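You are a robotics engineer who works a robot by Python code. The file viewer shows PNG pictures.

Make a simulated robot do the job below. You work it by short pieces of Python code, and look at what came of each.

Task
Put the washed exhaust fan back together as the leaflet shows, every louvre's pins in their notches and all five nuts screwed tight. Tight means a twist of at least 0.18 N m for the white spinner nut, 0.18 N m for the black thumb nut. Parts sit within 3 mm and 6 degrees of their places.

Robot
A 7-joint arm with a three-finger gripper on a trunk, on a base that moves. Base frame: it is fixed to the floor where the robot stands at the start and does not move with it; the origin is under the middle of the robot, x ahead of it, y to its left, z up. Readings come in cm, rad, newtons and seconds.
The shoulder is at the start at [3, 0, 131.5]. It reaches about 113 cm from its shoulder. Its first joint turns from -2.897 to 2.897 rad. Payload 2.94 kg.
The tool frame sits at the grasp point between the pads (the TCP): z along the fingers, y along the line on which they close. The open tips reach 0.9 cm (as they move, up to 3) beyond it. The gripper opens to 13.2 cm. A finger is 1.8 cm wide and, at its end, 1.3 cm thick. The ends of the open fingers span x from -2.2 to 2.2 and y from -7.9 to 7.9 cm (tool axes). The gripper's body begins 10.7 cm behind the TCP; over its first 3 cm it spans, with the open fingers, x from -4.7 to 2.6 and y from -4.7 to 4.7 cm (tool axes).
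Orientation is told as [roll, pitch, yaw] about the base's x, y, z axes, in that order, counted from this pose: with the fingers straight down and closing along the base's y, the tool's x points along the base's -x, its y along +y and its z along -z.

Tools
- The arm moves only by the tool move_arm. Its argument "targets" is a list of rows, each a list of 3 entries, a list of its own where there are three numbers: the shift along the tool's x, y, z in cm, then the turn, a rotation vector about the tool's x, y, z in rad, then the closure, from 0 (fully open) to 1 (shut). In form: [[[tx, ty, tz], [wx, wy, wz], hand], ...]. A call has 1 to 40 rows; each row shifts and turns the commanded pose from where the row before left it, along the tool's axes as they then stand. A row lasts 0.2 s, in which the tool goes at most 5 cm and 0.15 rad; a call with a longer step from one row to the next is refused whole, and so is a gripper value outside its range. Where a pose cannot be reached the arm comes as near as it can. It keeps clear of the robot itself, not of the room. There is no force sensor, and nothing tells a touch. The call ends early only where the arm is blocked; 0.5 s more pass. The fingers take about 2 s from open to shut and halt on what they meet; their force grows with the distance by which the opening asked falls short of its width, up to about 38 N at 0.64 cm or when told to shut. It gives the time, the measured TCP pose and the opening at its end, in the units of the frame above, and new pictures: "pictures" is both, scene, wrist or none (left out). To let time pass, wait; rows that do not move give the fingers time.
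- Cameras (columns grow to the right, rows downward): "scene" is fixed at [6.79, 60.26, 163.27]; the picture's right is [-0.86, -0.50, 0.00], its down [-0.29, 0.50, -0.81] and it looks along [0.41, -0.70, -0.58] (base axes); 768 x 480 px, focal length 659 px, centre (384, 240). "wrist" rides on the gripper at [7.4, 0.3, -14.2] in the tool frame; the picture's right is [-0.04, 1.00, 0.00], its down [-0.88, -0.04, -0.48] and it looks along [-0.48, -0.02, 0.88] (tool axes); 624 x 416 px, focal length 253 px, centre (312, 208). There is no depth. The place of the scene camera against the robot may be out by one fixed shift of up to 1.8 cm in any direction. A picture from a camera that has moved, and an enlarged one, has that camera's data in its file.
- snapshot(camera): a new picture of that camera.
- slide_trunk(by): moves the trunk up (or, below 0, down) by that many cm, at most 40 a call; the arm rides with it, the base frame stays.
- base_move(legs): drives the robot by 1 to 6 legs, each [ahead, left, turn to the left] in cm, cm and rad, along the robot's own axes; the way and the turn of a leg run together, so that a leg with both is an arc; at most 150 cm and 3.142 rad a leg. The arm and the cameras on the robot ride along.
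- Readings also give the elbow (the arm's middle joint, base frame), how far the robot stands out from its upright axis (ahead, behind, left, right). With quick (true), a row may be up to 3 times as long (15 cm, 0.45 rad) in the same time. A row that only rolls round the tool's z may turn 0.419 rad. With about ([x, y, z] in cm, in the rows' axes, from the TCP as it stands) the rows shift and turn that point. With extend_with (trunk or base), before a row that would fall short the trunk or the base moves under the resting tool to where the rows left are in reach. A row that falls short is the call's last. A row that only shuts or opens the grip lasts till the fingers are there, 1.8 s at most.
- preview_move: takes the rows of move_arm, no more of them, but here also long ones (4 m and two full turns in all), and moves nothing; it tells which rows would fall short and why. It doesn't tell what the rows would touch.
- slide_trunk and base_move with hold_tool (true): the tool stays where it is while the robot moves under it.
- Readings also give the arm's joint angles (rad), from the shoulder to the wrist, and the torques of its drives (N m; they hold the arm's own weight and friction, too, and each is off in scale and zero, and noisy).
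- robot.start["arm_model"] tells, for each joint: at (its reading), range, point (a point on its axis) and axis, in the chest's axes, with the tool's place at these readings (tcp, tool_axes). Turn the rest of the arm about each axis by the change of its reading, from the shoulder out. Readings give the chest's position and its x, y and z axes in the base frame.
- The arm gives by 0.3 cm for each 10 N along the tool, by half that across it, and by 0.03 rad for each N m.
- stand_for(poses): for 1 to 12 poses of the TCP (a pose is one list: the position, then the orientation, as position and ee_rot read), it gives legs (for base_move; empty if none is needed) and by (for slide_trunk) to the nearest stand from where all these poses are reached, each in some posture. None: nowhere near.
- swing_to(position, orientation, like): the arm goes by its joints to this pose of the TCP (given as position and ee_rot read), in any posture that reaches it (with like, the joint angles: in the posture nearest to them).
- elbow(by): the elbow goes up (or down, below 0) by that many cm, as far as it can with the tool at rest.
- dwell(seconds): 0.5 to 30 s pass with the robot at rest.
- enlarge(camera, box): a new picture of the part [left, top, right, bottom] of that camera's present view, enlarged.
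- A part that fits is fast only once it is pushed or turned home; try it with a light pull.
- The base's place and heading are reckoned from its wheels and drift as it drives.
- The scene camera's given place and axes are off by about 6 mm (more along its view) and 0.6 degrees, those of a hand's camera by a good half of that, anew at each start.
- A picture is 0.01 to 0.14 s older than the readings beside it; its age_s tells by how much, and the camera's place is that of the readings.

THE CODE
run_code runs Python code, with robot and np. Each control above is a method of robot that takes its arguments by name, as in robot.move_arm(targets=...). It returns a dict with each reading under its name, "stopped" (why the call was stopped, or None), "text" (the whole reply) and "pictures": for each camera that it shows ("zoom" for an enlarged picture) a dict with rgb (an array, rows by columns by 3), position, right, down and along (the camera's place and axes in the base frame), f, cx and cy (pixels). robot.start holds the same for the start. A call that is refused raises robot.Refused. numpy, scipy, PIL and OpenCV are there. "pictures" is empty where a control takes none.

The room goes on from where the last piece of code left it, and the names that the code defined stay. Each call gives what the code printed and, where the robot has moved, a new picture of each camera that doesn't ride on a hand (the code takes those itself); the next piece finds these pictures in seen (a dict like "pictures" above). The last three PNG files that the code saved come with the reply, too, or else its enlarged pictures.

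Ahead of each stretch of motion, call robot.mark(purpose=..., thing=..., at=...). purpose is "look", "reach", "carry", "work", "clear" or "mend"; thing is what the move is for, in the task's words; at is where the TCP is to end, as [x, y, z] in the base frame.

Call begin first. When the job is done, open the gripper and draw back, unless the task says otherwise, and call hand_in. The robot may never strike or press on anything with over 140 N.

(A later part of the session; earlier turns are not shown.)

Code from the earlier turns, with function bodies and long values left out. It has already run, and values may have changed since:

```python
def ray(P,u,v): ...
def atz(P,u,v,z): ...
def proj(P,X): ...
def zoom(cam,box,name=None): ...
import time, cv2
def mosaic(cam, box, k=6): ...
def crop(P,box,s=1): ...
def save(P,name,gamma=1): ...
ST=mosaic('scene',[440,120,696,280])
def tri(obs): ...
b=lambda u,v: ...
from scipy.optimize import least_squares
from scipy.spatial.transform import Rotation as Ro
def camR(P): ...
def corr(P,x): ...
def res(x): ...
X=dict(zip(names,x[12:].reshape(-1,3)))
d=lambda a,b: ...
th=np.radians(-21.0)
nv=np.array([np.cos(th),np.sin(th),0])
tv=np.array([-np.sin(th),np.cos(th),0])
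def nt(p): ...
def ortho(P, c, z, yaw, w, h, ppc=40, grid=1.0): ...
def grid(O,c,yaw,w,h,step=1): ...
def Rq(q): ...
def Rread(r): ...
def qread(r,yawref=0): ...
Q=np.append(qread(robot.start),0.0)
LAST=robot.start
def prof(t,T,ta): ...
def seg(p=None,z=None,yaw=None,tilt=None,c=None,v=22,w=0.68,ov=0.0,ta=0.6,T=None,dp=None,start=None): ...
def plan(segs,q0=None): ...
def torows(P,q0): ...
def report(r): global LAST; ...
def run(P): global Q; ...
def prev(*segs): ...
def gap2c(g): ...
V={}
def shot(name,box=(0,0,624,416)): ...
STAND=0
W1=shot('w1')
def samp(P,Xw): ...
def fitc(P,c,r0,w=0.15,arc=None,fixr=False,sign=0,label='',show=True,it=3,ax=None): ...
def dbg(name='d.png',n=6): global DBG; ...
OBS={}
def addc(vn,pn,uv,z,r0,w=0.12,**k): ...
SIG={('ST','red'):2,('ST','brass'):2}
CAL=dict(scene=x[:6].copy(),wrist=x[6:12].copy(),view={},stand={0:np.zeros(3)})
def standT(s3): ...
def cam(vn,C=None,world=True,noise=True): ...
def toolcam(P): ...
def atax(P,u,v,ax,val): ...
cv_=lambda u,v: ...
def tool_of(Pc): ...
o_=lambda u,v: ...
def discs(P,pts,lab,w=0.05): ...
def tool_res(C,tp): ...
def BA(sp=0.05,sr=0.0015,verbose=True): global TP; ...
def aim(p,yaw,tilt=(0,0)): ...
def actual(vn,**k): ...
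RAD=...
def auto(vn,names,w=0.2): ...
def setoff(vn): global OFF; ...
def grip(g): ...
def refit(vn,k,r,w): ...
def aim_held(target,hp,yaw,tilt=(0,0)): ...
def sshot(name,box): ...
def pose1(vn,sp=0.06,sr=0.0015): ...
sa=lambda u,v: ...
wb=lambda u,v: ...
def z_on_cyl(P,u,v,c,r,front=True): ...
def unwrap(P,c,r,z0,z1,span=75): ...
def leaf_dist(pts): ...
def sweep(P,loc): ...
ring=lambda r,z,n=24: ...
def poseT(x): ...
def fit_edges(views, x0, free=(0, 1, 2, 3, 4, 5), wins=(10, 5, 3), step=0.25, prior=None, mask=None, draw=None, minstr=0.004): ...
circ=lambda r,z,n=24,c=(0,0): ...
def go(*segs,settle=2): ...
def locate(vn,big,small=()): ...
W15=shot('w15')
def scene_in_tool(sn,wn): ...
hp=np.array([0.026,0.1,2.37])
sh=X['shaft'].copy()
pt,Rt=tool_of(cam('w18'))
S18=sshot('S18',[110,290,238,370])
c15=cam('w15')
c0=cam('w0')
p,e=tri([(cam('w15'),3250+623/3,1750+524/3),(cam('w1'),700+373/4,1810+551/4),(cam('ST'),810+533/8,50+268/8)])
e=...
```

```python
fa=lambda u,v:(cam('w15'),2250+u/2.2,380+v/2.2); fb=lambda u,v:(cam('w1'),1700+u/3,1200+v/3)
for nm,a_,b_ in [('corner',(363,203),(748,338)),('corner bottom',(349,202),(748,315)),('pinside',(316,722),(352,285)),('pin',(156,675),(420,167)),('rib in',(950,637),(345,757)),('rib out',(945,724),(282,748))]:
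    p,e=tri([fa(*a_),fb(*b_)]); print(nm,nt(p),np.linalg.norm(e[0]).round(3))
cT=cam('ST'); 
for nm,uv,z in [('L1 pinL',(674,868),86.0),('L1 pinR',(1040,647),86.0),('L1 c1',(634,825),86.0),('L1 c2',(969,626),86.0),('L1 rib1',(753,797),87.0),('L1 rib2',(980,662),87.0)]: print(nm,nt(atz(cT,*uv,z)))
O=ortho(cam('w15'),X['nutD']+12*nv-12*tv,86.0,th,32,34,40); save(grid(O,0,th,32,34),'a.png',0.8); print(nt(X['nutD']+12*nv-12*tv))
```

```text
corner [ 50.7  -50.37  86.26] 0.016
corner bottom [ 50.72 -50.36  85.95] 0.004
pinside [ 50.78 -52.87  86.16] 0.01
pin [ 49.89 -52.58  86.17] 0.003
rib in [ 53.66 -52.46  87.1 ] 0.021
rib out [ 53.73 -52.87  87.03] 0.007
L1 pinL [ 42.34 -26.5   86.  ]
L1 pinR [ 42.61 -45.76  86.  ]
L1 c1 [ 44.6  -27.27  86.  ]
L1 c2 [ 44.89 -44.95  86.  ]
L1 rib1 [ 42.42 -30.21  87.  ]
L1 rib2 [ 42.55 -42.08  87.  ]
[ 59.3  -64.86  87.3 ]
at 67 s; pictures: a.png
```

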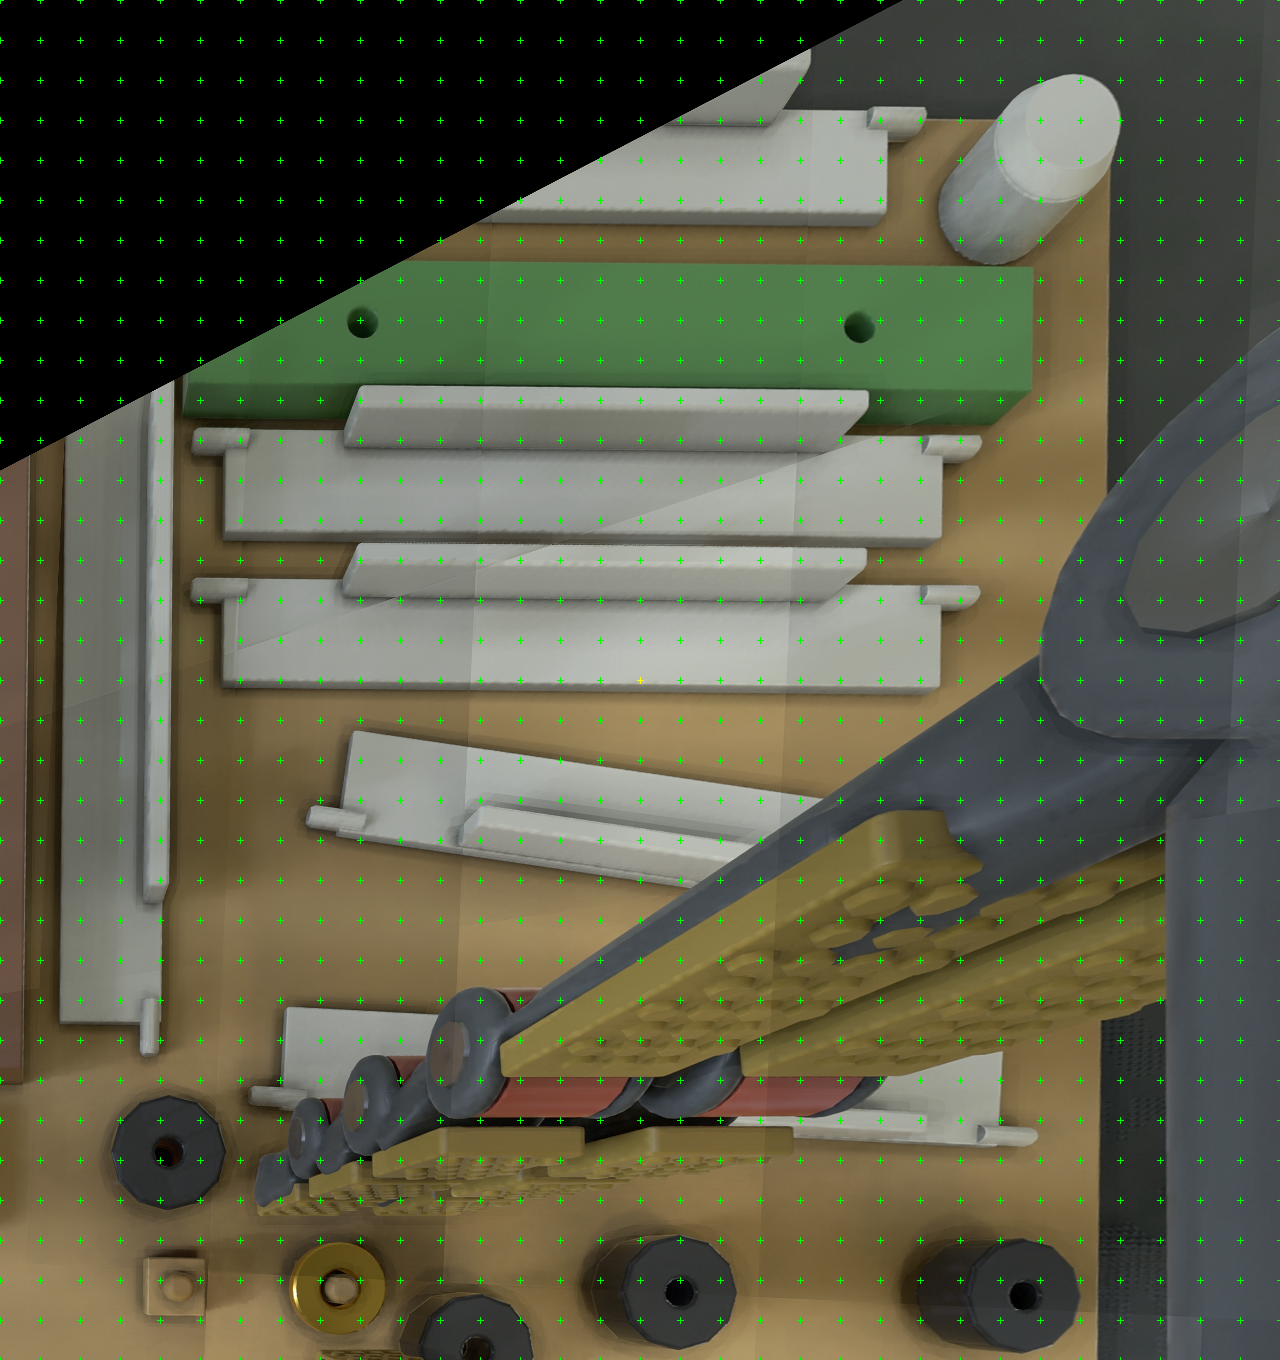

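```python
print(LAST['robot x, y, heading'],nt([*LAST['robot x, y, heading'][:2],0]))
dB=0.6*nv-28.0*tv; sp=X['spin']; ys=np.radians(-36); OFF=np.array([0.0,0,0,0,0,0.002])
tgt=sp-dB; print(dB,nt(tgt))
segs=[seg(z=103.0,v=14),seg(p=(tgt-11*nv)[:2],yaw=ys,tilt=[0,0],c=gap2c(3.7),v=22,ov=0.55),seg(dp=11*nv,v=12,ov=1.15)]
P=prev(*segs); print(np.array([nt(p[:3]) for p in P[::2]]))
FING=np.array([[x,y,z] for x in(-2.4,2.4) for y in(-4.2,4.2) for z in(3,0,-5,-10)]+[[x,y,z] for x in(-5,0,5,10.5) for y in(-4.8,4.8) for z in(-10.7,-14)])
print(leaf_dist(sweep(P,FING)).min(1).round(1))
```

```text
[-0.07, -0.28, -0.002] [ 0.03 -0.29  0.  ]
[ -9.47415433 -26.35527271   0.        ] [ 70.59 -45.82  87.38]
28 rows
every row is in reach
[[ 64.18  39.04  93.61]
 [ 64.18  39.04  97.53]
 [ 64.14  38.27 102.28]
 [ 63.76  31.26 103.  ]
 [ 63.29  22.52 103.  ]
 [ 62.82  13.79 103.  ]
 [ 62.34   5.05 103.  ]
 [ 61.87  -3.68 103.  ]
 [ 61.4  -12.42 103.  ]
 [ 60.93 -21.16 103.  ]
 [ 60.51 -29.89 103.  ]
 [ 62.66 -38.63 103.  ]
 [ 67.06 -45.25 103.  ]
 [ 70.39 -45.82 103.  ]]
[12.7 12.9 13.2 13.5 13.1 10.8  7.5  5.7  5.7  3.7  3.9  4.1  4.4  4.6  4.8  5.   5.2  5.4  5.7  5.9  7.9 10.9 14.3 17.8 19.6 19.8 19.7 19.7]
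at 67 s; pictures: scene
```

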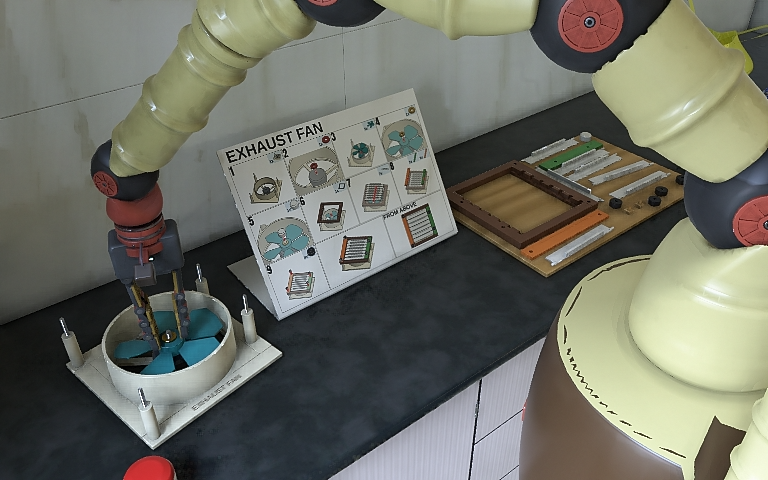

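```python
robot.mark(purpose='reach',thing='white spinner nut',at=[sp[0],sp[1],89.3])
r=run(P)
def drive(dB):
    global Q,STAND
    b0=np.array(LAST['robot x, y, heading']); c,s_=np.cos(b0[2]),np.sin(b0[2])
    r=robot.base_move(legs=[[float(c*dB[0]+s_*dB[1]),float(-s_*dB[0]+c*dB[1]),0.0]]); b1=np.array(r['robot x, y, heading'])
    R=Ro.from_rotvec([0,0,b1[2]-b0[2]]).as_matrix(); Q[:3]=R@(Q[:3]-[*b0[:2],0])+[*b1[:2],0]; Q[5]+=b1[2]-b0[2]
    CAL['stand'][STAND+1]=CAL['stand'][STAND].copy(); STAND+=1; print(b0,b1,nt([*b1[:2],0])); report(r); return r
r=drive(dB)
r=robot.slide_trunk(by=-9); Q[2]-=9; report(r); print(r['text'])
W19=shot('w19'); save(crop(W19,[0,0,3744,2496],0.4),'a.png',0.8)
```

```text
t 73.2 pos [ 49.79 -67.99 103.21] err [0.31 0.08 0.21] [-0.0008  0.0006  0.0003] gap 3.61 stop None
   J [0.97, 1.082, 0.215, 0.703, 0.0, 1.133, -0.342] tau [1.65, -42.03, -26.03, -14.08, -0.04, 0.24, 0.0] chest [0.65, -0.52, 131.38]
[-0.07  -0.28  -0.002] [ -9.01  -25.8    -0.004] [  0.83 -27.32   0.  ]
t 76.3 pos [ 39.91 -94.15 103.26] err [-0.5  -0.46  0.26] [ 0.      0.     -0.0067] gap 3.61 stop None
   J [0.97, 1.082, 0.215, 0.703, 0.002, 1.134, -0.344] tau [0.42, -43.09, -26.0, -14.49, 0.08, 0.16, -0.07] chest [-8.65, -26.4, 131.53]
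t 78.0 pos [ 39.86 -94.14  94.4 ] err [-0.55 -0.45  0.4 ] [-0.0026 -0.0018 -0.0027] gap 3.61 stop None
   J [0.97, 1.079, 0.227, 0.695, 0.0, 1.133, -0.344] tau [1.16, -41.97, -26.34, -13.63, 0.08, 0.2, -0.12] chest [-8.77, -26.32, 122.67]
time_s: 78.0
position: [39.86, -94.14, 94.4]
ee_rot: [-0.001, -0.003, -0.633]
finger_gap: 3.61
joint angles: [0.97, 1.079, 0.227, 0.695, 0.0, 1.133, -0.344]
joint torques: [1.16, -41.97, -26.34, -13.63, 0.08, 0.2, -0.12]
elbow: [17.28, -61.12, 135.17]
trunk travel left (down, up): [-28.9, 25.1]
robot x, y, heading: [-9.0, -25.78, -0.004]
stands out: [55.6, 28.1, 27.0, 74.1]
chest position: [-8.77, -26.32, 122.67]
chest axes: [[1.0, -0.0063, -0.0042], [0.0063, 1.0, 0.0046], [0.0042, -0.0046, 1.0]]
at 78 s; pictures: scene, a.png
```

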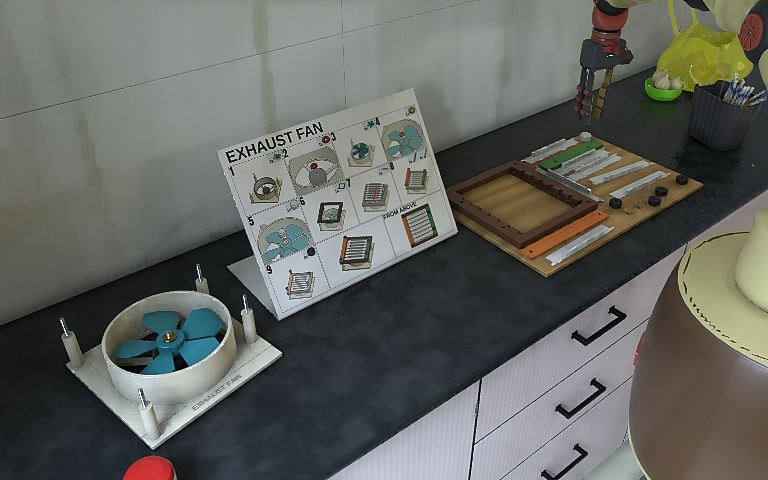

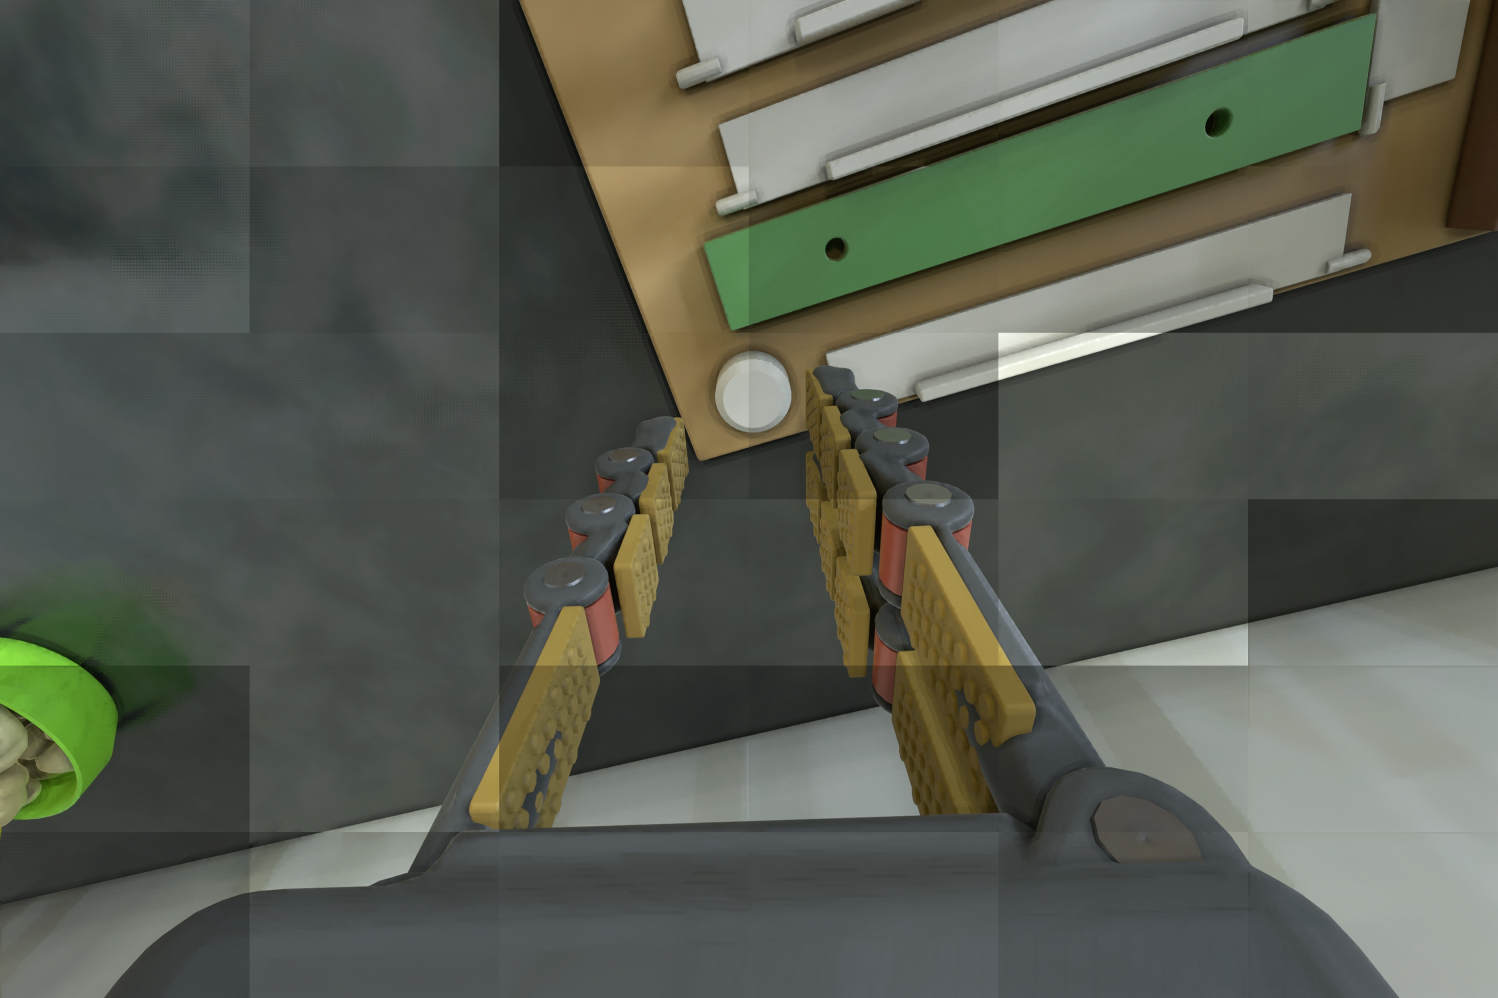

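```python
c=cam('w19')
for k,uv in (('gr1',(1217,122)),('gr2',(836,248)),('spin',(753,395))):
    print(k,(atz(c,uv[0]*2.5,uv[1]*2.5,X[k][2])-X[k]).round(2))
    cc,r_,e=fitc(c,atz(c,uv[0]*2.5,uv[1]*2.5,X[k][2]),RAD[k] if k!='spin' else 1.11,0.1,label=k); OBS[('w19',k)]=proj(c,cc)
dbg()
def stand1(vn,sp=0.05,sr=0.0015):
    ps=[p for (v,p) in OBS if v==vn]; Xs=np.array([X[p] for p in ps]); UV=np.array([OBS[(vn,p)] for p in ps]); SG=np.array([SIG.get((vn,p),0.7) for p in ps])[:,None]; k=V[vn]['stand']; s0=CAL['stand'][k].copy()
    def f(e):
        CAL['view'][vn]=e[:6]; CAL['stand'][k]=e[6:]; return np.concatenate([e[:6]/([sp]*3+[sr]*3),(e[6:]-s0)/[1,1,.01],((proj(cam(vn),Xs)-UV)/SG).ravel()])
    s=least_squares(f,np.r_[np.zeros(6),s0],x_scale=[1,1,1,.03,.03,.03,1,1,.02]); f(s.x)
    print('stand',s.x[6:].round(4),'noise',s.x[:6].round(4),'res',np.linalg.norm(proj(cam(vn),Xs)-UV,axis=1).round(1))
stand1('w19'); print(actual('w19').round(4),Q.round(4),X['spin'])
```

```text
gr1 [0.03 0.22 0.  ]
gr2 [0.03 0.28 0.  ]
spin [-0.06  0.34  0.  ]
stand [-0.0806 -0.2641  0.0001] noise [-0.0002 -0.0007 -0.017   0.001  -0.0001  0.    ] res [0.3 1.4 1.2]
[ 39.9115 -94.6684  94.2045   0.0005  -0.004   -0.6324] [ 40.4063 -93.6936  94.       0.       0.      -0.6303   0.7197] [ 40.00783098 -94.42991172  87.37699445]
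at 78 s; pictures: d.png
```

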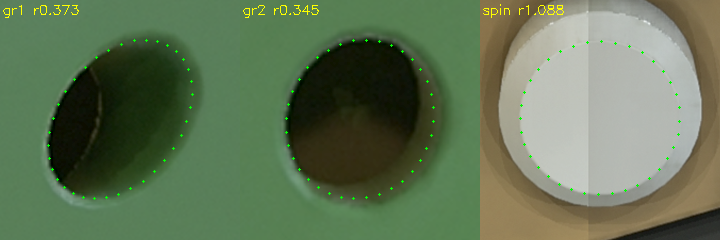

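```python
def anchor(vn):
    global OFF
    a=actual(vn); Q[:3]=a[:3]; Q[5]=a[5]; OFF=np.zeros(6); OFF[3:5]=a[3:5]-Q[3:5]; print('anchored',Q.round(3),OFF[3:5].round(4))
anchor('w19')
c,r_,e=fitc(cam('w19'),X['spin']-[0,0,0.33],1.41,0.08,arc=[(-126,54)],label='sh'); print(c-X['spin'],r_); DBG=[]
P=plan([seg(**aim_held(X['spin'],np.array([0.03,0.05,2.97-0.92]),Q[5],tilt=(0,0)),v=5)])
P=np.vstack([P,P[-1:]]); r=run(P)
W20=shot('w20'); locate('w20',['gr2','spin']); DBG=[]
pt,Rt=tool_of(cam('w20')); print('spinner in tool',Rt.T@(X['spin']-pt)); save(crop(W20,[1400,700,2400,1500],1.3),'b.png',0.8)
```

```text
anchored [ 39.912 -94.668  94.205   0.      0.     -0.632   0.72 ] [ 0.0005 -0.004 ]
[ 0.02148497 -0.00356333 -0.33      ] 1.3980512441582635
t 79.8 pos [ 39.93 -93.98  89.49] err [-0.07  0.51  0.06] [ 0.0007 -0.0054 -0.0006] gap 3.61 stop None
   J [0.969, 1.138, 0.239, 0.675, 0.0, 1.084, -0.34] tau [0.78, -43.47, -25.81, -13.78, 0.01, 0.08, -0.08] chest [-8.75, -26.34, 122.66]
gr2 [-0.08  0.14  0.  ] 0.35 | spin [-0.    0.06  0.  ] 1.159 | 
w20 noise [ 0.1004 -0.1143 -0.2146 -0.0002 -0.0005 -0.0024] res {'gr2': 1.6, 'spin': 1.7}
off [ 0.0127  0.0561 -0.2428  0.0009 -0.0059 -0.0034]
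spinner in tool [ 0.00937028 -0.00536978  1.80715386]
at 80 s; pictures: scene, b.png
```

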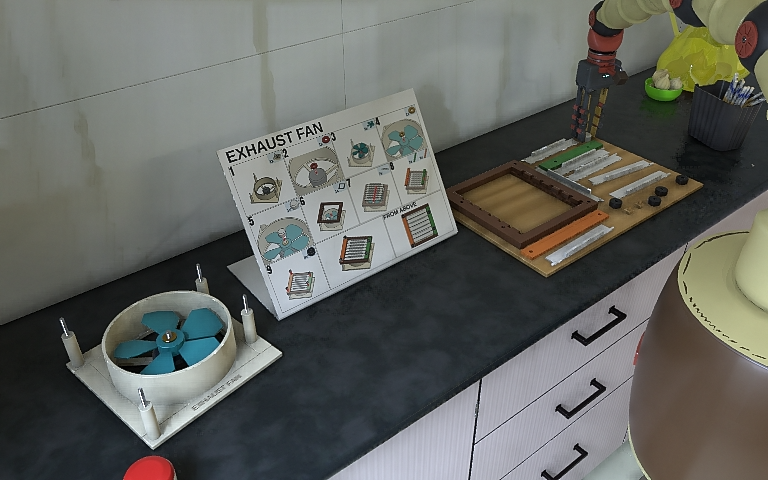

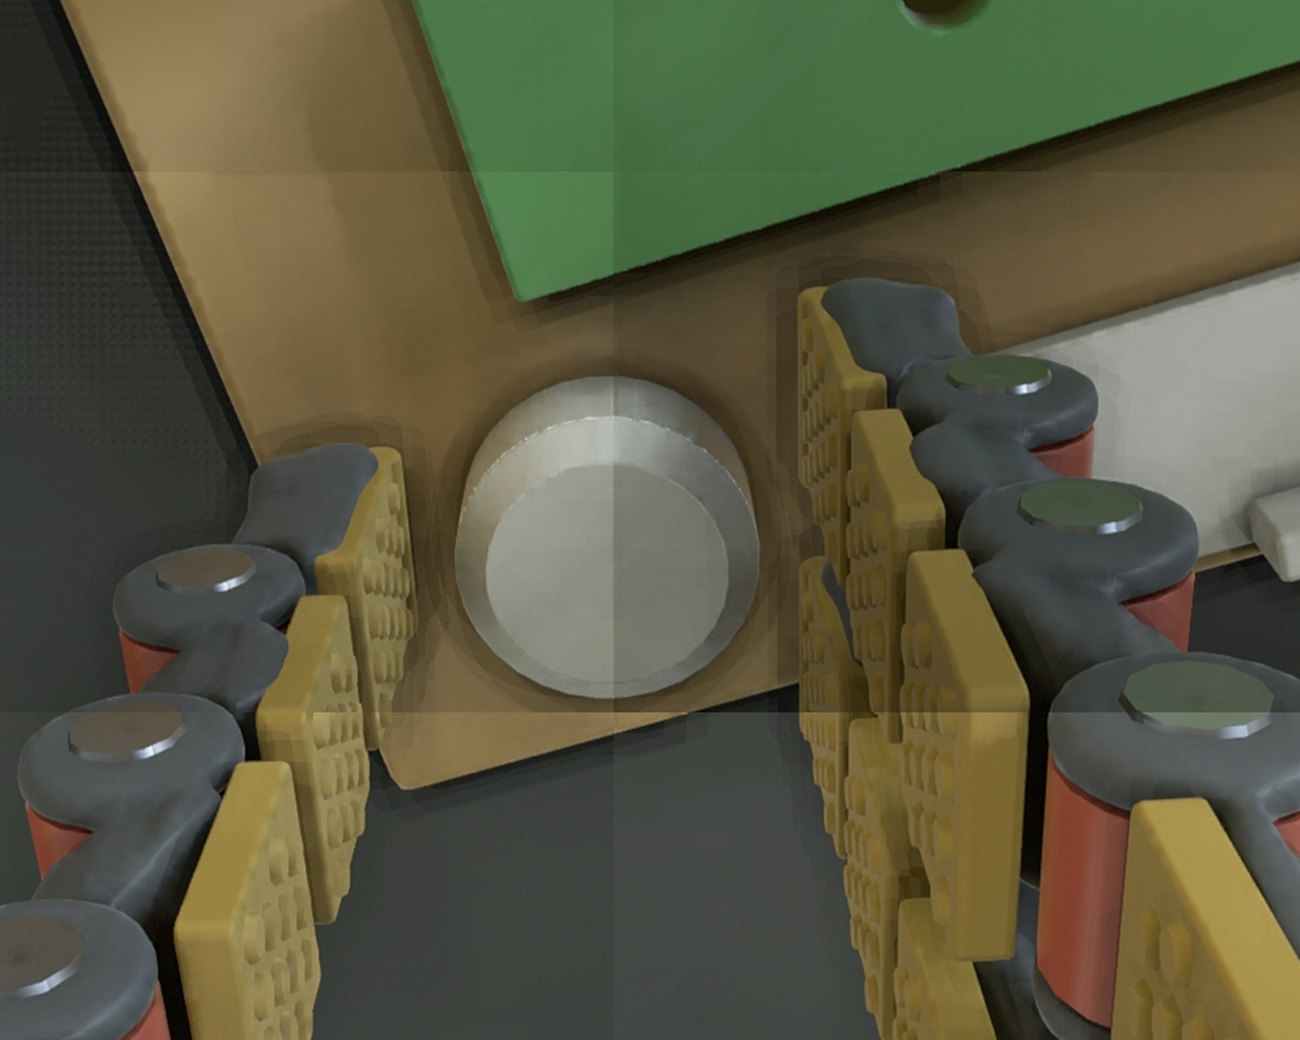

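```python
for k in [k for k in OBS if k[0]=='w20']: OBS.pop(k)
CAL['view'].pop('w20'); RAD['spin']=1.09
Tc=toolcam(W20); c0_=atax(Tc,1400+607/1.3,700+574/1.3,2,2.05)
c,r_,e=fitc(Tc,c0_,1.09,0.06,label='top'); print(c,r_)
c2,r_,e=fitc(Tc,c+[0,0,0.33],1.40,0.06,arc=[(90,270)],label='sh'); print(c2,r_); dbg()
if np.hypot(c[0]-0.03,c[1]-0.05)<0.15:
    r=run(grip(2.3))
    W21=shot('w21',(260,138,364,207)); save(crop(W21,[0,0,624,416],2),'b.png',0.8)
    Tc=toolcam(W21); hp,r_,e=fitc(Tc,c,1.09,0.1,show=False); print(hp,r_)
```

```text
[-0.03626548  0.01354435  2.05      ] 1.0948582450248823
[-0.05165662  0.0104498   2.38      ] 1.400181888274399
t 80.7 pos [ 39.94 -94.    89.47] err [-0.06  0.49  0.04] [ 0.0013 -0.0046 -0.0016] gap 2.71 stop None
   J [0.969, 1.141, 0.236, 0.672, 0.0, 1.087, -0.34] tau [0.57, -43.22, -26.13, -13.93, 0.01, 0.16, 0.04] chest [-8.75, -26.34, 122.66]
[-0.06008076  0.01199382  2.05      ] 1.0956605572089526
at 81 s; pictures: scene, d.png, b.png
```

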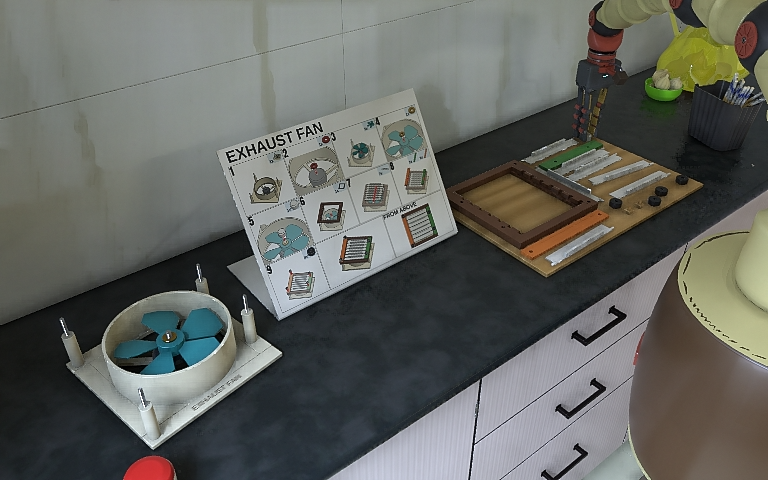

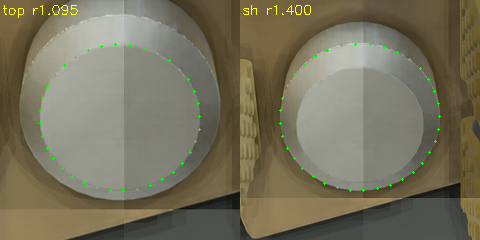

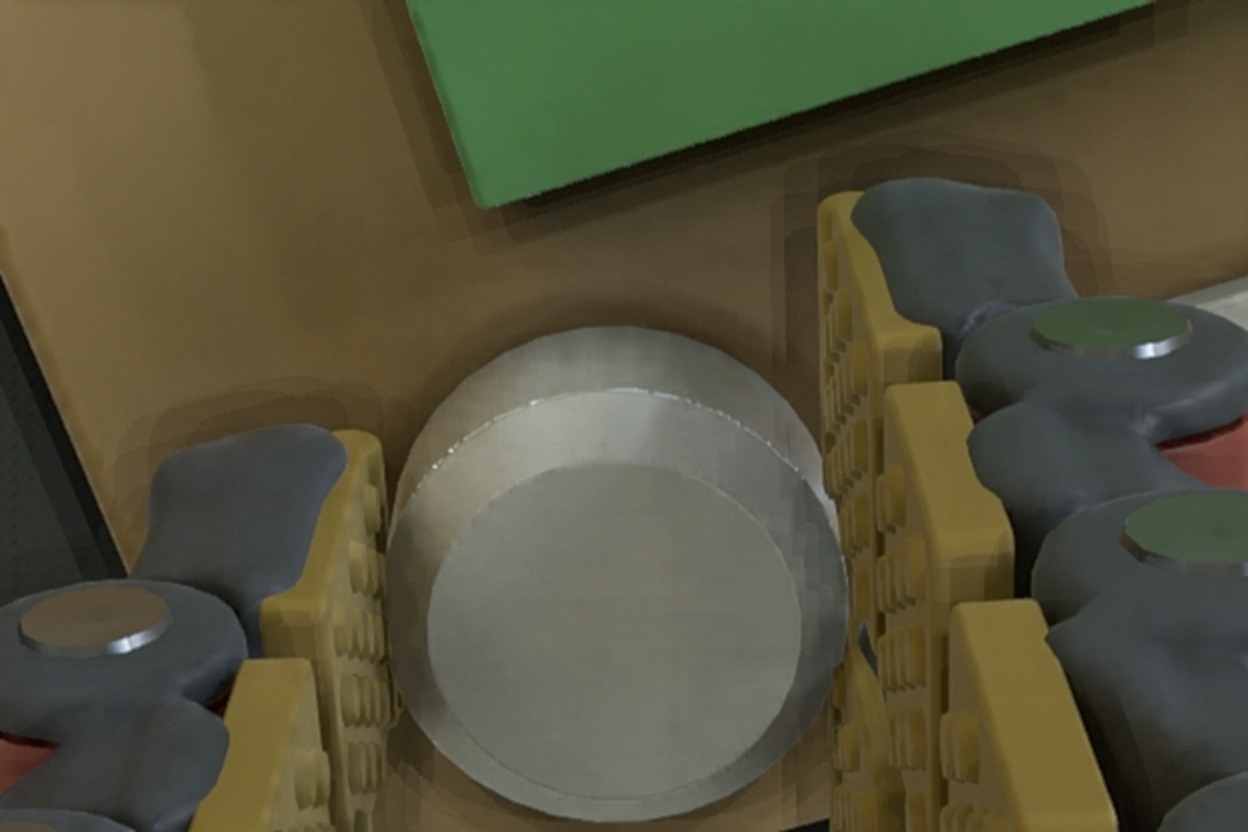

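```python
sh=X['shaft'].copy(); dB=10.3*tv; yn=np.radians(186); tgt=sh-dB
segs=[seg(z=102.0,v=14),seg(dp=-10*nv,v=12,start=0.5),seg(p=(tgt-3*nv)[:2],yaw=yn,v=20,w=0.7,start=0.5),seg(dp=3*nv,v=8,ov=0.9)]
P=prev(*segs); print(np.array([nt(p[:3]) for p in P[::3]])); print(leaf_dist(sweep(P,FING)).min(1).round(1))
if leaf_dist(sweep(P,FING)).min()>2.5:
    robot.mark(purpose='carry',thing='white spinner nut',at=[sh[0],sh[1],95.3])
    r=run(P); r=drive(dB)
    W22=shot('w22'); save(crop(W22,[0,0,3744,2496],0.4),'a.png',0.8)
```

```text
34 rows
every row is in reach
[[ 71.21 -73.88  89.65]
 [ 70.66 -73.03  96.17]
 [ 64.36 -63.36 101.93]
 [ 61.13 -52.5  102.  ]
 [ 61.1  -41.63 102.  ]
 [ 61.06 -30.77 102.  ]
 [ 61.02 -19.9  102.  ]
 [ 60.99  -9.04 102.  ]
 [ 60.95   1.82 102.  ]
 [ 60.91  12.69 102.  ]
 [ 61.9   23.55 102.  ]
 [ 63.86  28.85 102.  ]]
[45.6 45.7 45.9 45.9 44.6 41.  37.3 33.9 30.7 27.4 24.2 21.3 18.6 16.2 12.7  8.8  5.6  4.6  4.1  4.   3.9  4.   4.1  4.2  4.5  4.7  4.9  5.2  5.7  5.2  4.1
  3.8  5.   5.3]
t 88.8 pos [ 70.03   4.46 102.06] err [0.08 0.41 0.06] [-0.0031  0.0006 -0.0011] gap 2.71 stop None
   J [-0.384, 0.993, 0.199, 0.716, -0.002, 1.232, -2.864] tau [0.9, -41.62, -26.47, -15.02, 0.0, 0.26, 0.04] chest [-8.44, -25.46, 122.57]
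[ -9.    -25.78   -0.004] [ -5.33  -16.6    -0.002] [  0.97 -17.41   0.  ]
t 90.6 pos [ 73.69  13.77 102.13] err [0.13 0.38 0.13] [-0.0028 -0.0014 -0.0051] gap 2.71 stop None
   J [-0.384, 0.99, 0.201, 0.719, -0.002, 1.229, -2.866] tau [1.21, -41.44, -25.87, -13.86, 0.13, 0.02, -0.03] chest [-4.91, -16.06, 122.7]
at 91 s; pictures: scene, a.png
```

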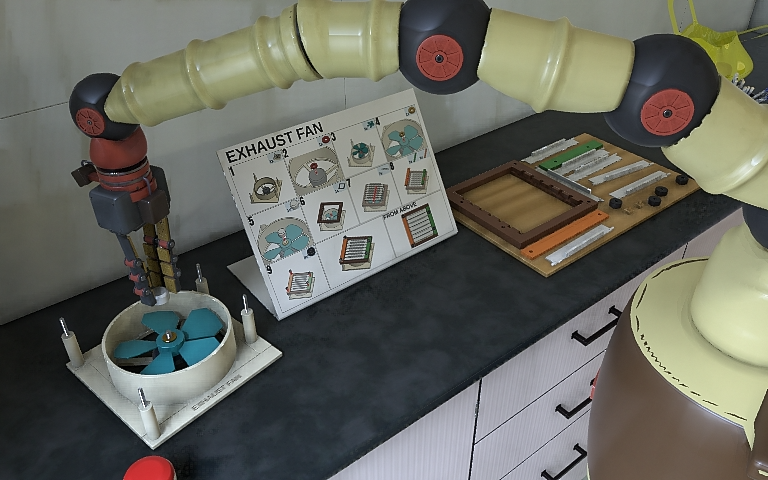

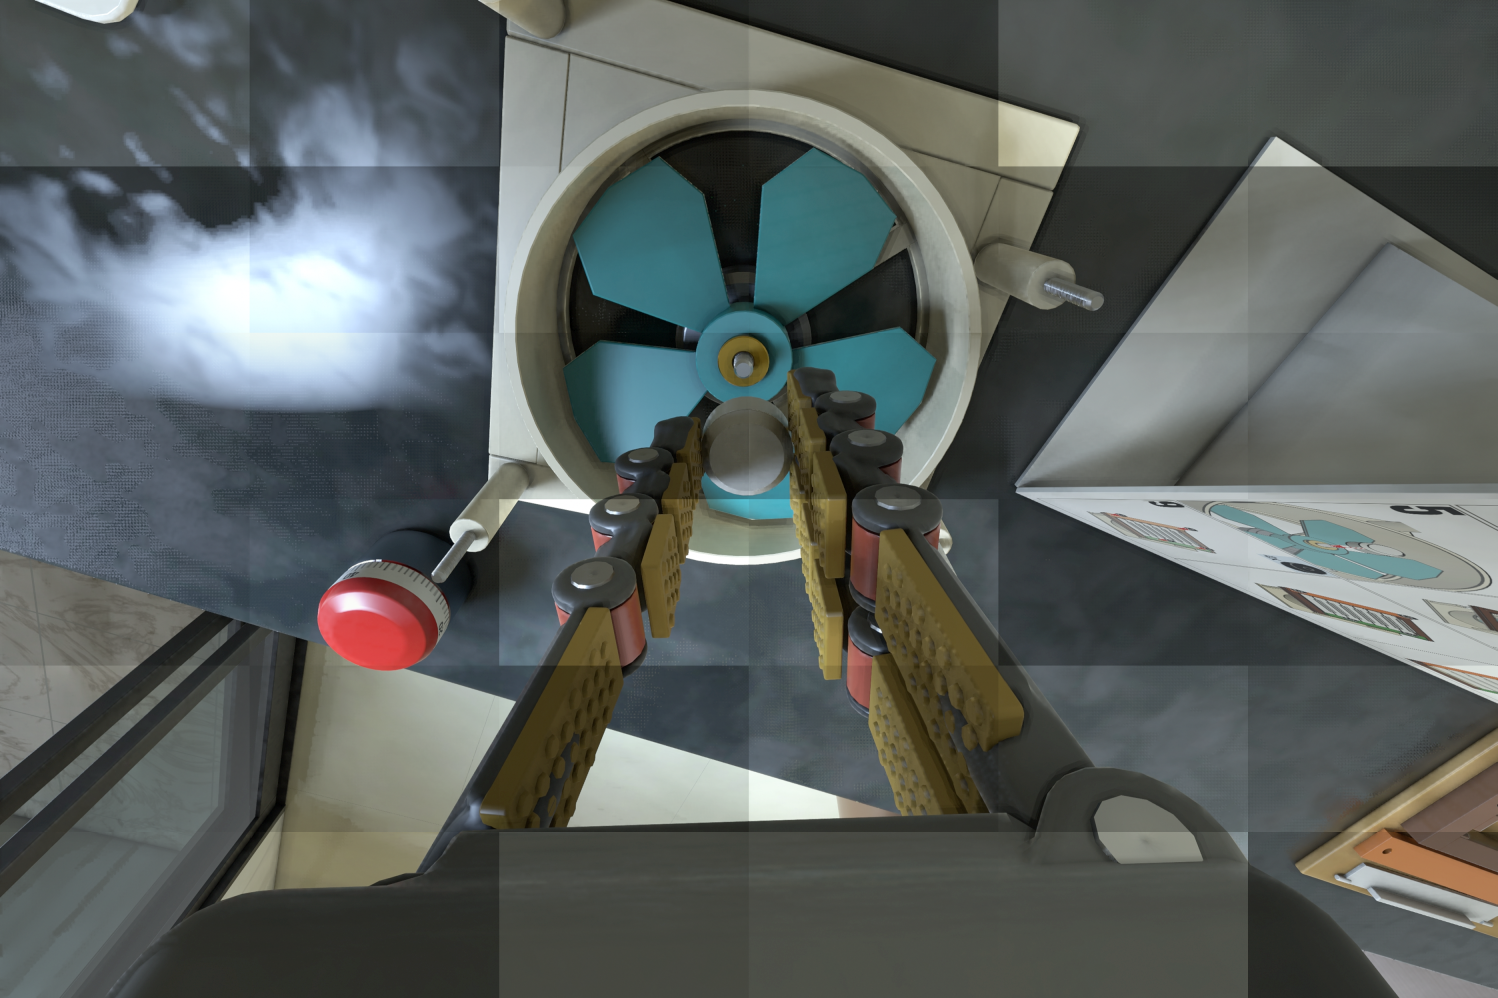

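```python
c=cam('w22')
for k,uv,r0 in (('shaft',(743,366),0.3),('pNL',(469,535),0.9),('pFR',(1051,283),0.9)):
    g=atz(c,uv[0]*2.5,uv[1]*2.5,X[k][2]); print(k,(g-X[k]).round(2))
    cc,r_,e=fitc(c,g,r0,0.12 if r0>0.5 else 0.07,label=k); OBS[('w22',k)]=proj(c,cc); SIG[('w22',k)]=1.5 if r0>0.5 else 0.7
stand1('w22'); refit('w22','sNL',0.2,0.05); refit('w22','sFR',0.2,0.05); stand1('w22'); anchor('w22')
S22=sshot('S22',[100,250,228,330]); pt,Rt=tool_of(cam('w22'))
Tc=toolcam(W22); hp,r_,e=fitc(Tc,hp,1.095,0.06,label='top'); print(hp,r_)
h0=pt+Rt@hp; C=crop(cam('S22'),[220,150,520,400],4); im=(255*(C['rgb']/255.)**0.8).astype(np.uint8)
for rr,dz in((1.095,0),(1.4,0.33),(1.4,1.58)):
    for u in proj(C,pt+(hp+ring(rr,dz,40))@Rt.T): cv2.circle(im,(int(u[0]),int(u[1])),2,(0,255,0),-1)
save(im,'c.png'); dbg()
c,r_,e=fitc(cam('w22'),[*sh[:2],90.65],1.08,0.08,show=False); print('brass',c-sh,r_)
```

```text
shaft [ 0.32 -0.15  0.  ]
pNL [ 0.23 -0.2   0.  ]
pFR [ 0.19 -0.11  0.  ]
stand [-0.2482 -0.2843  0.0031] noise [-0.0004 -0.      0.0822 -0.0011 -0.      0.0001] res [2.2 5.2 5.2]
sNL [-0.01  0.01  0.  ]
sFR [-0.06 -0.02  0.  ]
stand [-0.1741 -0.3893  0.0047] noise [ 0.0002 -0.0003  0.068  -0.0017  0.0013  0.0001] res [3.5 5.5 2.8 0.6 1.1]
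anchored [ 73.477  13.597 102.079  -0.      0.004   3.249   0.826] [-0.0082  0.0035]
[-0.0531346  0.0114772  2.05     ] 1.097246750328208
brass [-0.06233697 -0.00719672 -1.21362696] 1.1019177250139867
at 91 s; pictures: c.png, d.png
```

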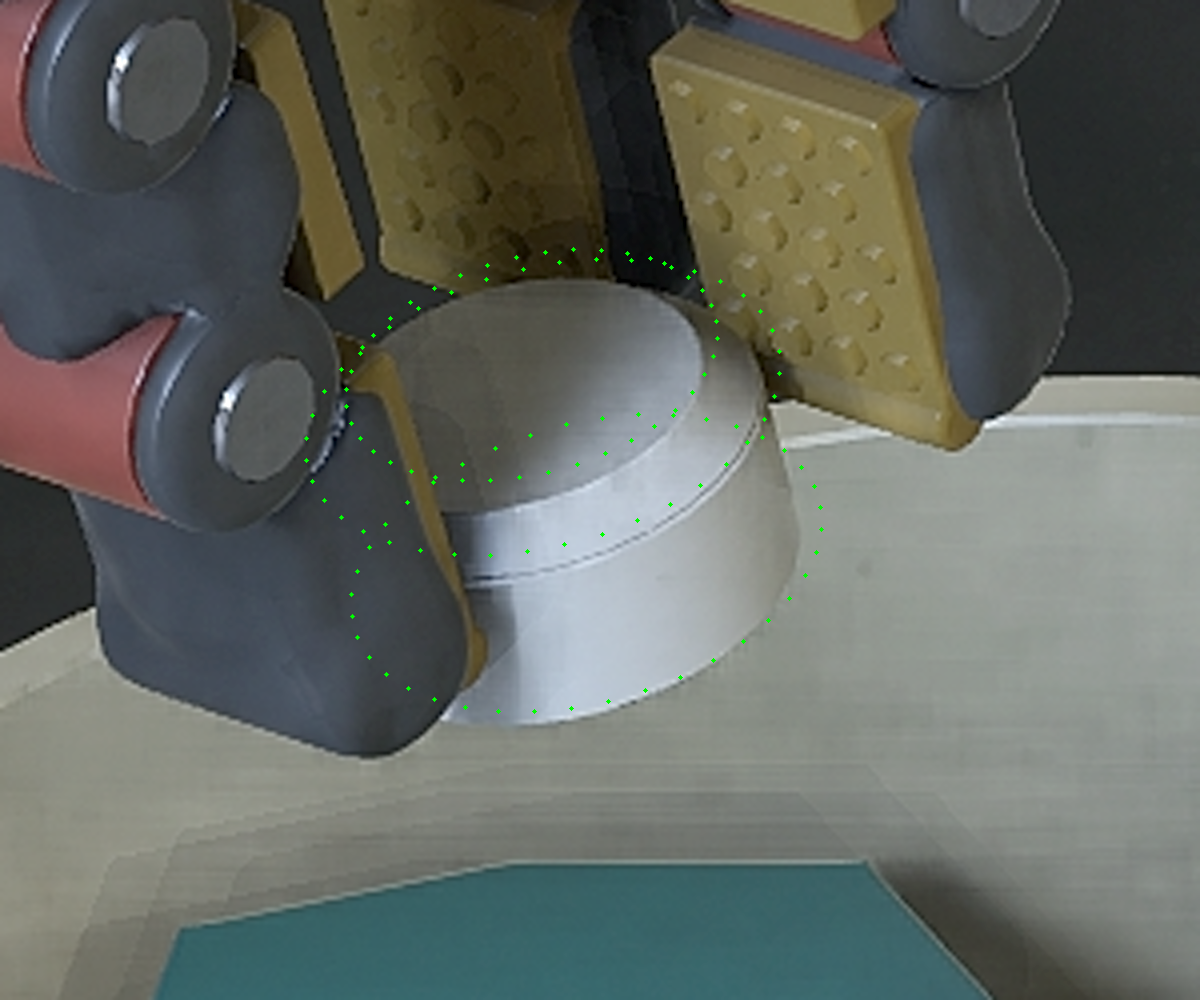

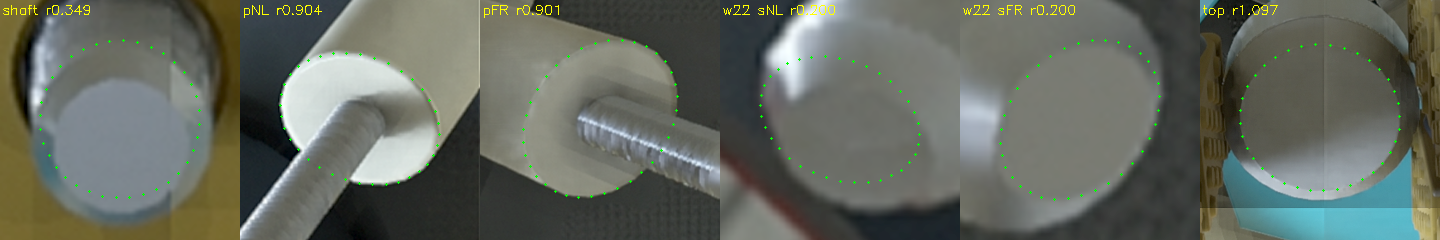

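```python
for k in ('shaft','sNL','sFR'): OBS.pop(('w22',k))
stand1('w22'); refit('w22','shaft',0.3,0.05); refit('w22','sNL',0.2,0.04); refit('w22','sFR',0.2,0.04); stand1('w22'); dbg()
anchor('w22'); pt,Rt=tool_of(cam('w22')); print(pt,LAST['position'])
SPIN=lambda: circ(1.095,0,24)+circ(1.4,-0.33,24)
c,r_,e=fitc(cam('S22'),atz(cam('S22'),220+520/4,150+398/4,pt[2]-2.05),1.095,0.08,arc=[(-100,140)],fixr=True,show=False)
p,e=tri([(cam('S22'),*proj(cam('S22'),c)),(cam('w22'),*proj(cam('w22'),pt+Rt@hp))]); print(p,e,Rt.T@(p-pt))
```

```text
stand [-0.1718 -0.1978  0.0013] noise [ 0.      0.0005  0.0496  0.0002  0.0005 -0.0001] res [0.8 0.6]
shaft [ 0.02 -0.01  0.  ]
sNL [ 0.02 -0.02  0.  ]
sFR [-0.   -0.01  0.  ]
stand [-0.1681 -0.2032  0.0018] noise [ 0.     -0.      0.0597 -0.0003  0.0006  0.    ] res [0.3 1.2 0.4 0.1 0.2]
anchored [ 73.533  13.586 102.065  -0.      0.004   3.246   0.826] [-0.0068  0.0029]
[ 73.53300539  13.58559197 102.06510409] [73.69, 13.77, 102.13]
[73.43689245 13.61099546 99.87200948] [array([-0.02903577, -0.06081926,  0.01514444]), array([ 0.02903577,  0.06081926, -0.01514444])] [-0.07616929 -0.04937924  2.19346916]
at 91 s; pictures: d.png
```

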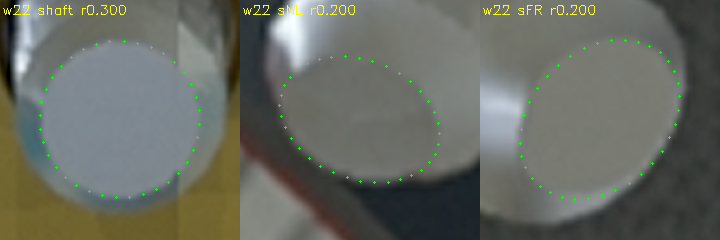

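```python
hp=np.array([-0.06,0.01,2.1])
r=go(seg(**aim_held([sh[0],sh[1],93.6],hp,Q[5]),v=8),settle=2)
W23=shot('w23'); S23=sshot('S23',[110,290,238,370])
locate('w23',['pNL','pFR'],['sNL','sFR']); dbg(); print(actual('w23').round(4))
def spin_meas(wn,sn,hp,draw='c.png'):
    pt,Rt=tool_of(cam(wn)); Tc=toolcam(V[wn]); h,r_,e=fitc(Tc,hp,1.095,0.08,show=False); h0=pt+Rt@h
    c,r_,e=fitc(cam(sn),h0,1.095,0.15,fixr=True,show=False)
    p,e=tri([(cam(sn),*proj(cam(sn),c)),(cam(wn),*proj(cam(wn),h0))]); print('top',p.round(3),'vs shaft',(p-sh).round(3),'gap',(2*np.linalg.norm(e[0])).round(3),'in tool',(Rt.T@(p-pt)).round(3))
    if draw:
        u0=proj(cam(sn),p); C=crop(cam(sn),[u0[0]-150,u0[1]-100,u0[0]+150,u0[1]+150],4); im=(255*(C['rgb']/255.)**0.8).astype(np.uint8)
        for rr,dz in((1.095,0),(1.4,-0.3),(1.4,-1.4)):
            for u in proj(C,p+ring(rr,dz,40)): cv2.circle(im,(int(u[0]),int(u[1])),2,(0,255,0),-1)
        save(im,draw)
    return p
p=spin_meas('w23','S23',hp)
```

```text
t 92.5 pos [73.73 13.89 95.67] err [ 0.03  0.21 -0.03] [-0.0064 -0.0011 -0.0033] gap 2.71 stop None
   J [-0.386, 1.042, 0.236, 0.717, -0.002, 1.134, -2.864] tau [0.97, -42.58, -26.15, -14.62, 0.07, 0.26, -0.04] chest [-4.89, -16.04, 122.69]
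pNL [-0.14  0.1   0.  ] 0.905 | pFR [-0.13  0.13  0.  ] 0.903 | 
w23 noise [ 0.1137 -0.074   0.0262 -0.0013 -0.0011  0.0001] res {'pNL': 0.4, 'pFR': 0.6}
sNL [-0.01  0.01  0.  ]
sFR [-0.01 -0.01  0.  ]
w23 noise [ 0.1209 -0.0757  0.0181 -0.0012 -0.0009  0.0002] res {'pNL': 0.4, 'pFR': 0.9, 'sNL': 0.1, 'sFR': 0.1}
off [-0.1033 -0.0103 -0.0312 -0.0093 -0.0012  0.0002]
[73.6008 13.6739 95.6688 -0.0025 -0.0041  3.2458]
top [73.541 13.645 93.588] vs shaft [-0.105 -0.023  1.725] gap 0.013 in tool [-0.071  0.016  2.08 ]
at 93 s; pictures: scene, d.png, c.png
```

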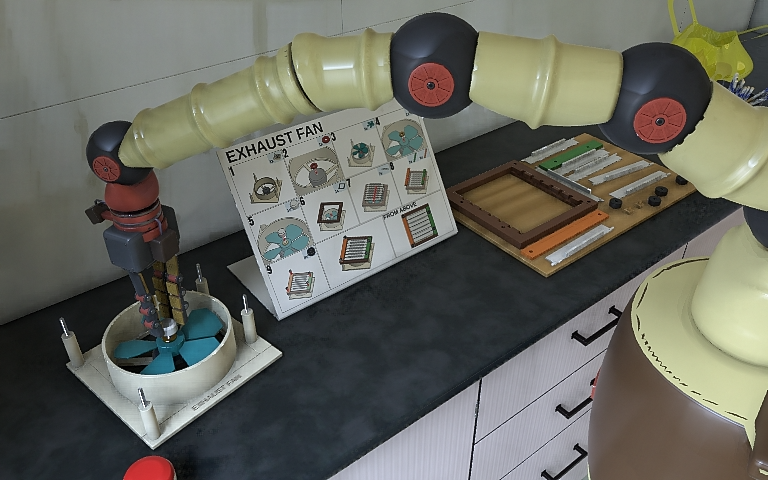

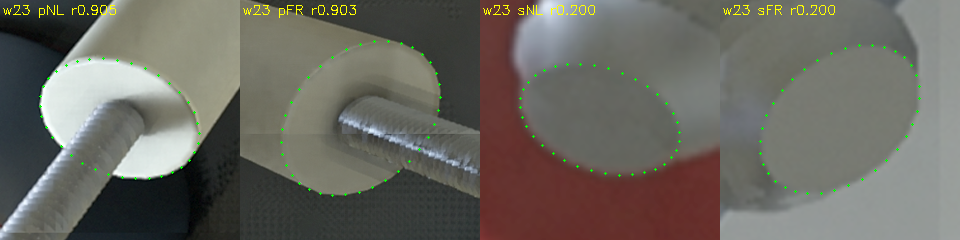

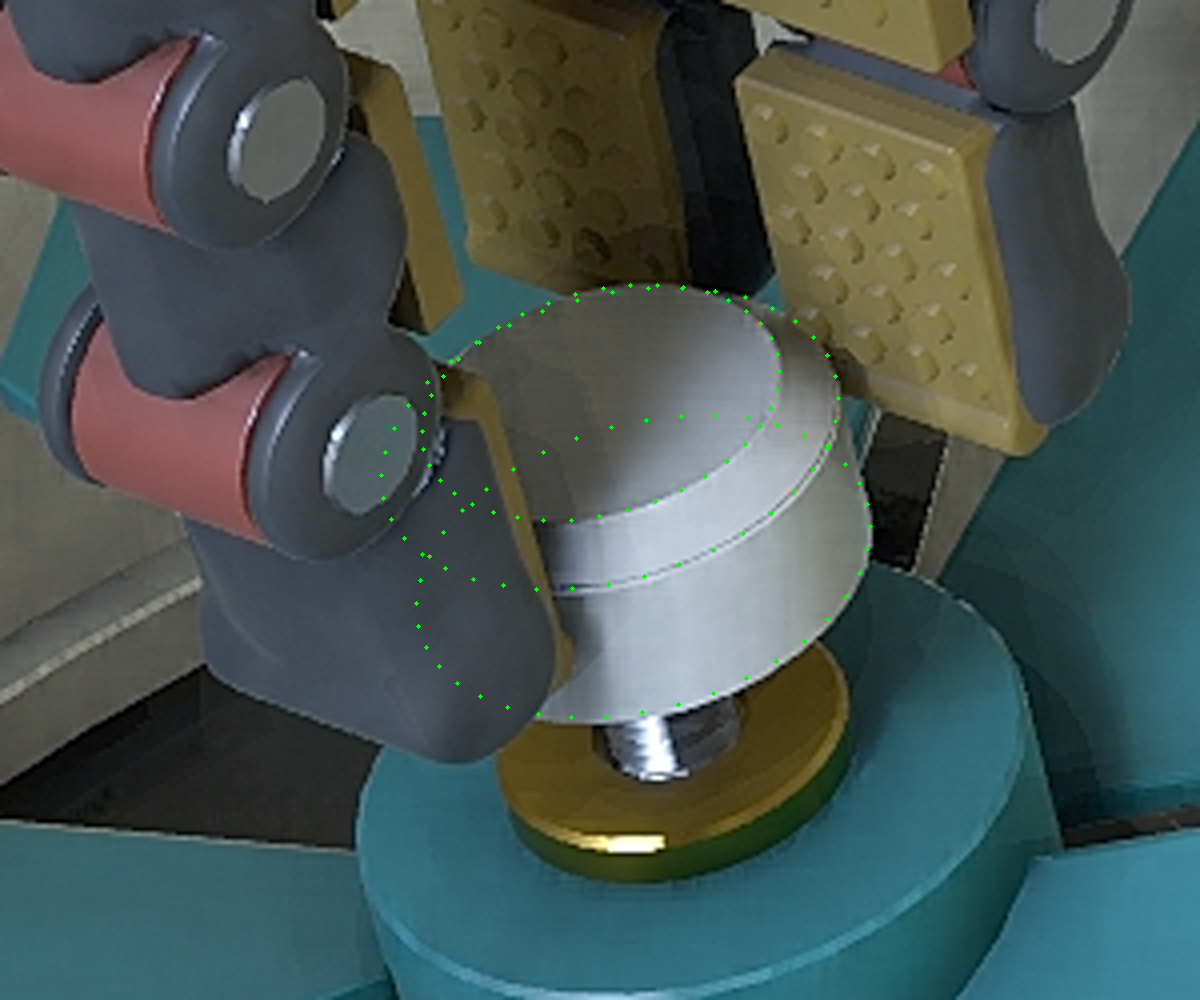

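```python
r=go(seg(dp=[0.095,0.02,-0.25],v=1.5),settle=1)
W24=shot('w24',(104,69,520,277)); S24=sshot('S24',[110,290,238,370]); locate('w24',['pFR'],['sFR']); DBG=[]
p=spin_meas('w24','S24',np.array([-0.07,0.016,2.08]),draw=None)
r=go(seg(dp=[-(p-sh)[0],-(p-sh)[1],-0.4],v=1),settle=1)
W25=shot('w25'); S25=sshot('S25',[110,290,238,370]); locate('w25',['pFR','pNL'],['sFR']); DBG=[]
p=spin_meas('w25','S25',np.array([-0.07,0.016,2.08]))
```

```text
t 93.4 pos [74.05 13.93 95.5 ] err [0.25 0.23 0.05] [-0.0064 -0.0011 -0.0033] gap 2.71 stop None
   J [-0.384, 1.054, 0.23, 0.707, -0.002, 1.138, -2.866] tau [1.27, -42.34, -26.44, -14.09, -0.04, 0.06, -0.05] chest [-4.89, -16.04, 122.69]
pFR [0.04 0.07 0.  ] 0.903 | 
w24 noise [-0.0208 -0.0346  0.0273 -0.0006  0.0003 -0.0001] res {'pFR': 0.3}
sFR [-0.   -0.01  0.  ]
w24 noise [-0.0195 -0.0348  0.0151 -0.0006  0.0003 -0.0001] res {'pFR': 0.9, 'sFR': 0.1}
off [ 0.0097 -0.0041 -0.0437 -0.0095 -0.0011 -0.0008]
top [73.746 13.668 93.325] vs shaft [0.1   0.    1.461] gap 0.02 in tool [-0.074  0.019  2.081]
t 94.8 pos [73.92 13.88 95.06] err [0.22 0.18 0.01] [-0.0064 -0.0011 -0.0033] gap 2.71 stop None
   J [-0.384, 1.052, 0.236, 0.712, 0.0, 1.129, -2.866] tau [2.01, -42.24, -26.4, -14.14, -0.17, 0.09, -0.12] chest [-4.9, -16.04, 122.69]
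pFR [-0.14  0.05  0.  ] 0.906 | pNL [-0.09  0.04  0.  ] 0.903 | 
w25 noise [ 0.1125 -0.03    0.0231 -0.0001 -0.0007  0.0012] res {'pFR': 0.7, 'pNL': 0.3}
sFR [-0.02 -0.01  0.  ]
w25 noise [ 0.1282 -0.0282  0.0135  0.0001 -0.0002  0.0016] res {'pFR': 0.9, 'pNL': 0.6, 'sFR': 0.3}
off [-0.0032 -0.0628  0.0003 -0.0094 -0.0018  0.0002]
top [73.639 13.62  92.958] vs shaft [-0.007 -0.048  1.094] gap 0.003 in tool [-0.068  0.009  2.092]
at 95 s; pictures: scene, c.png
```

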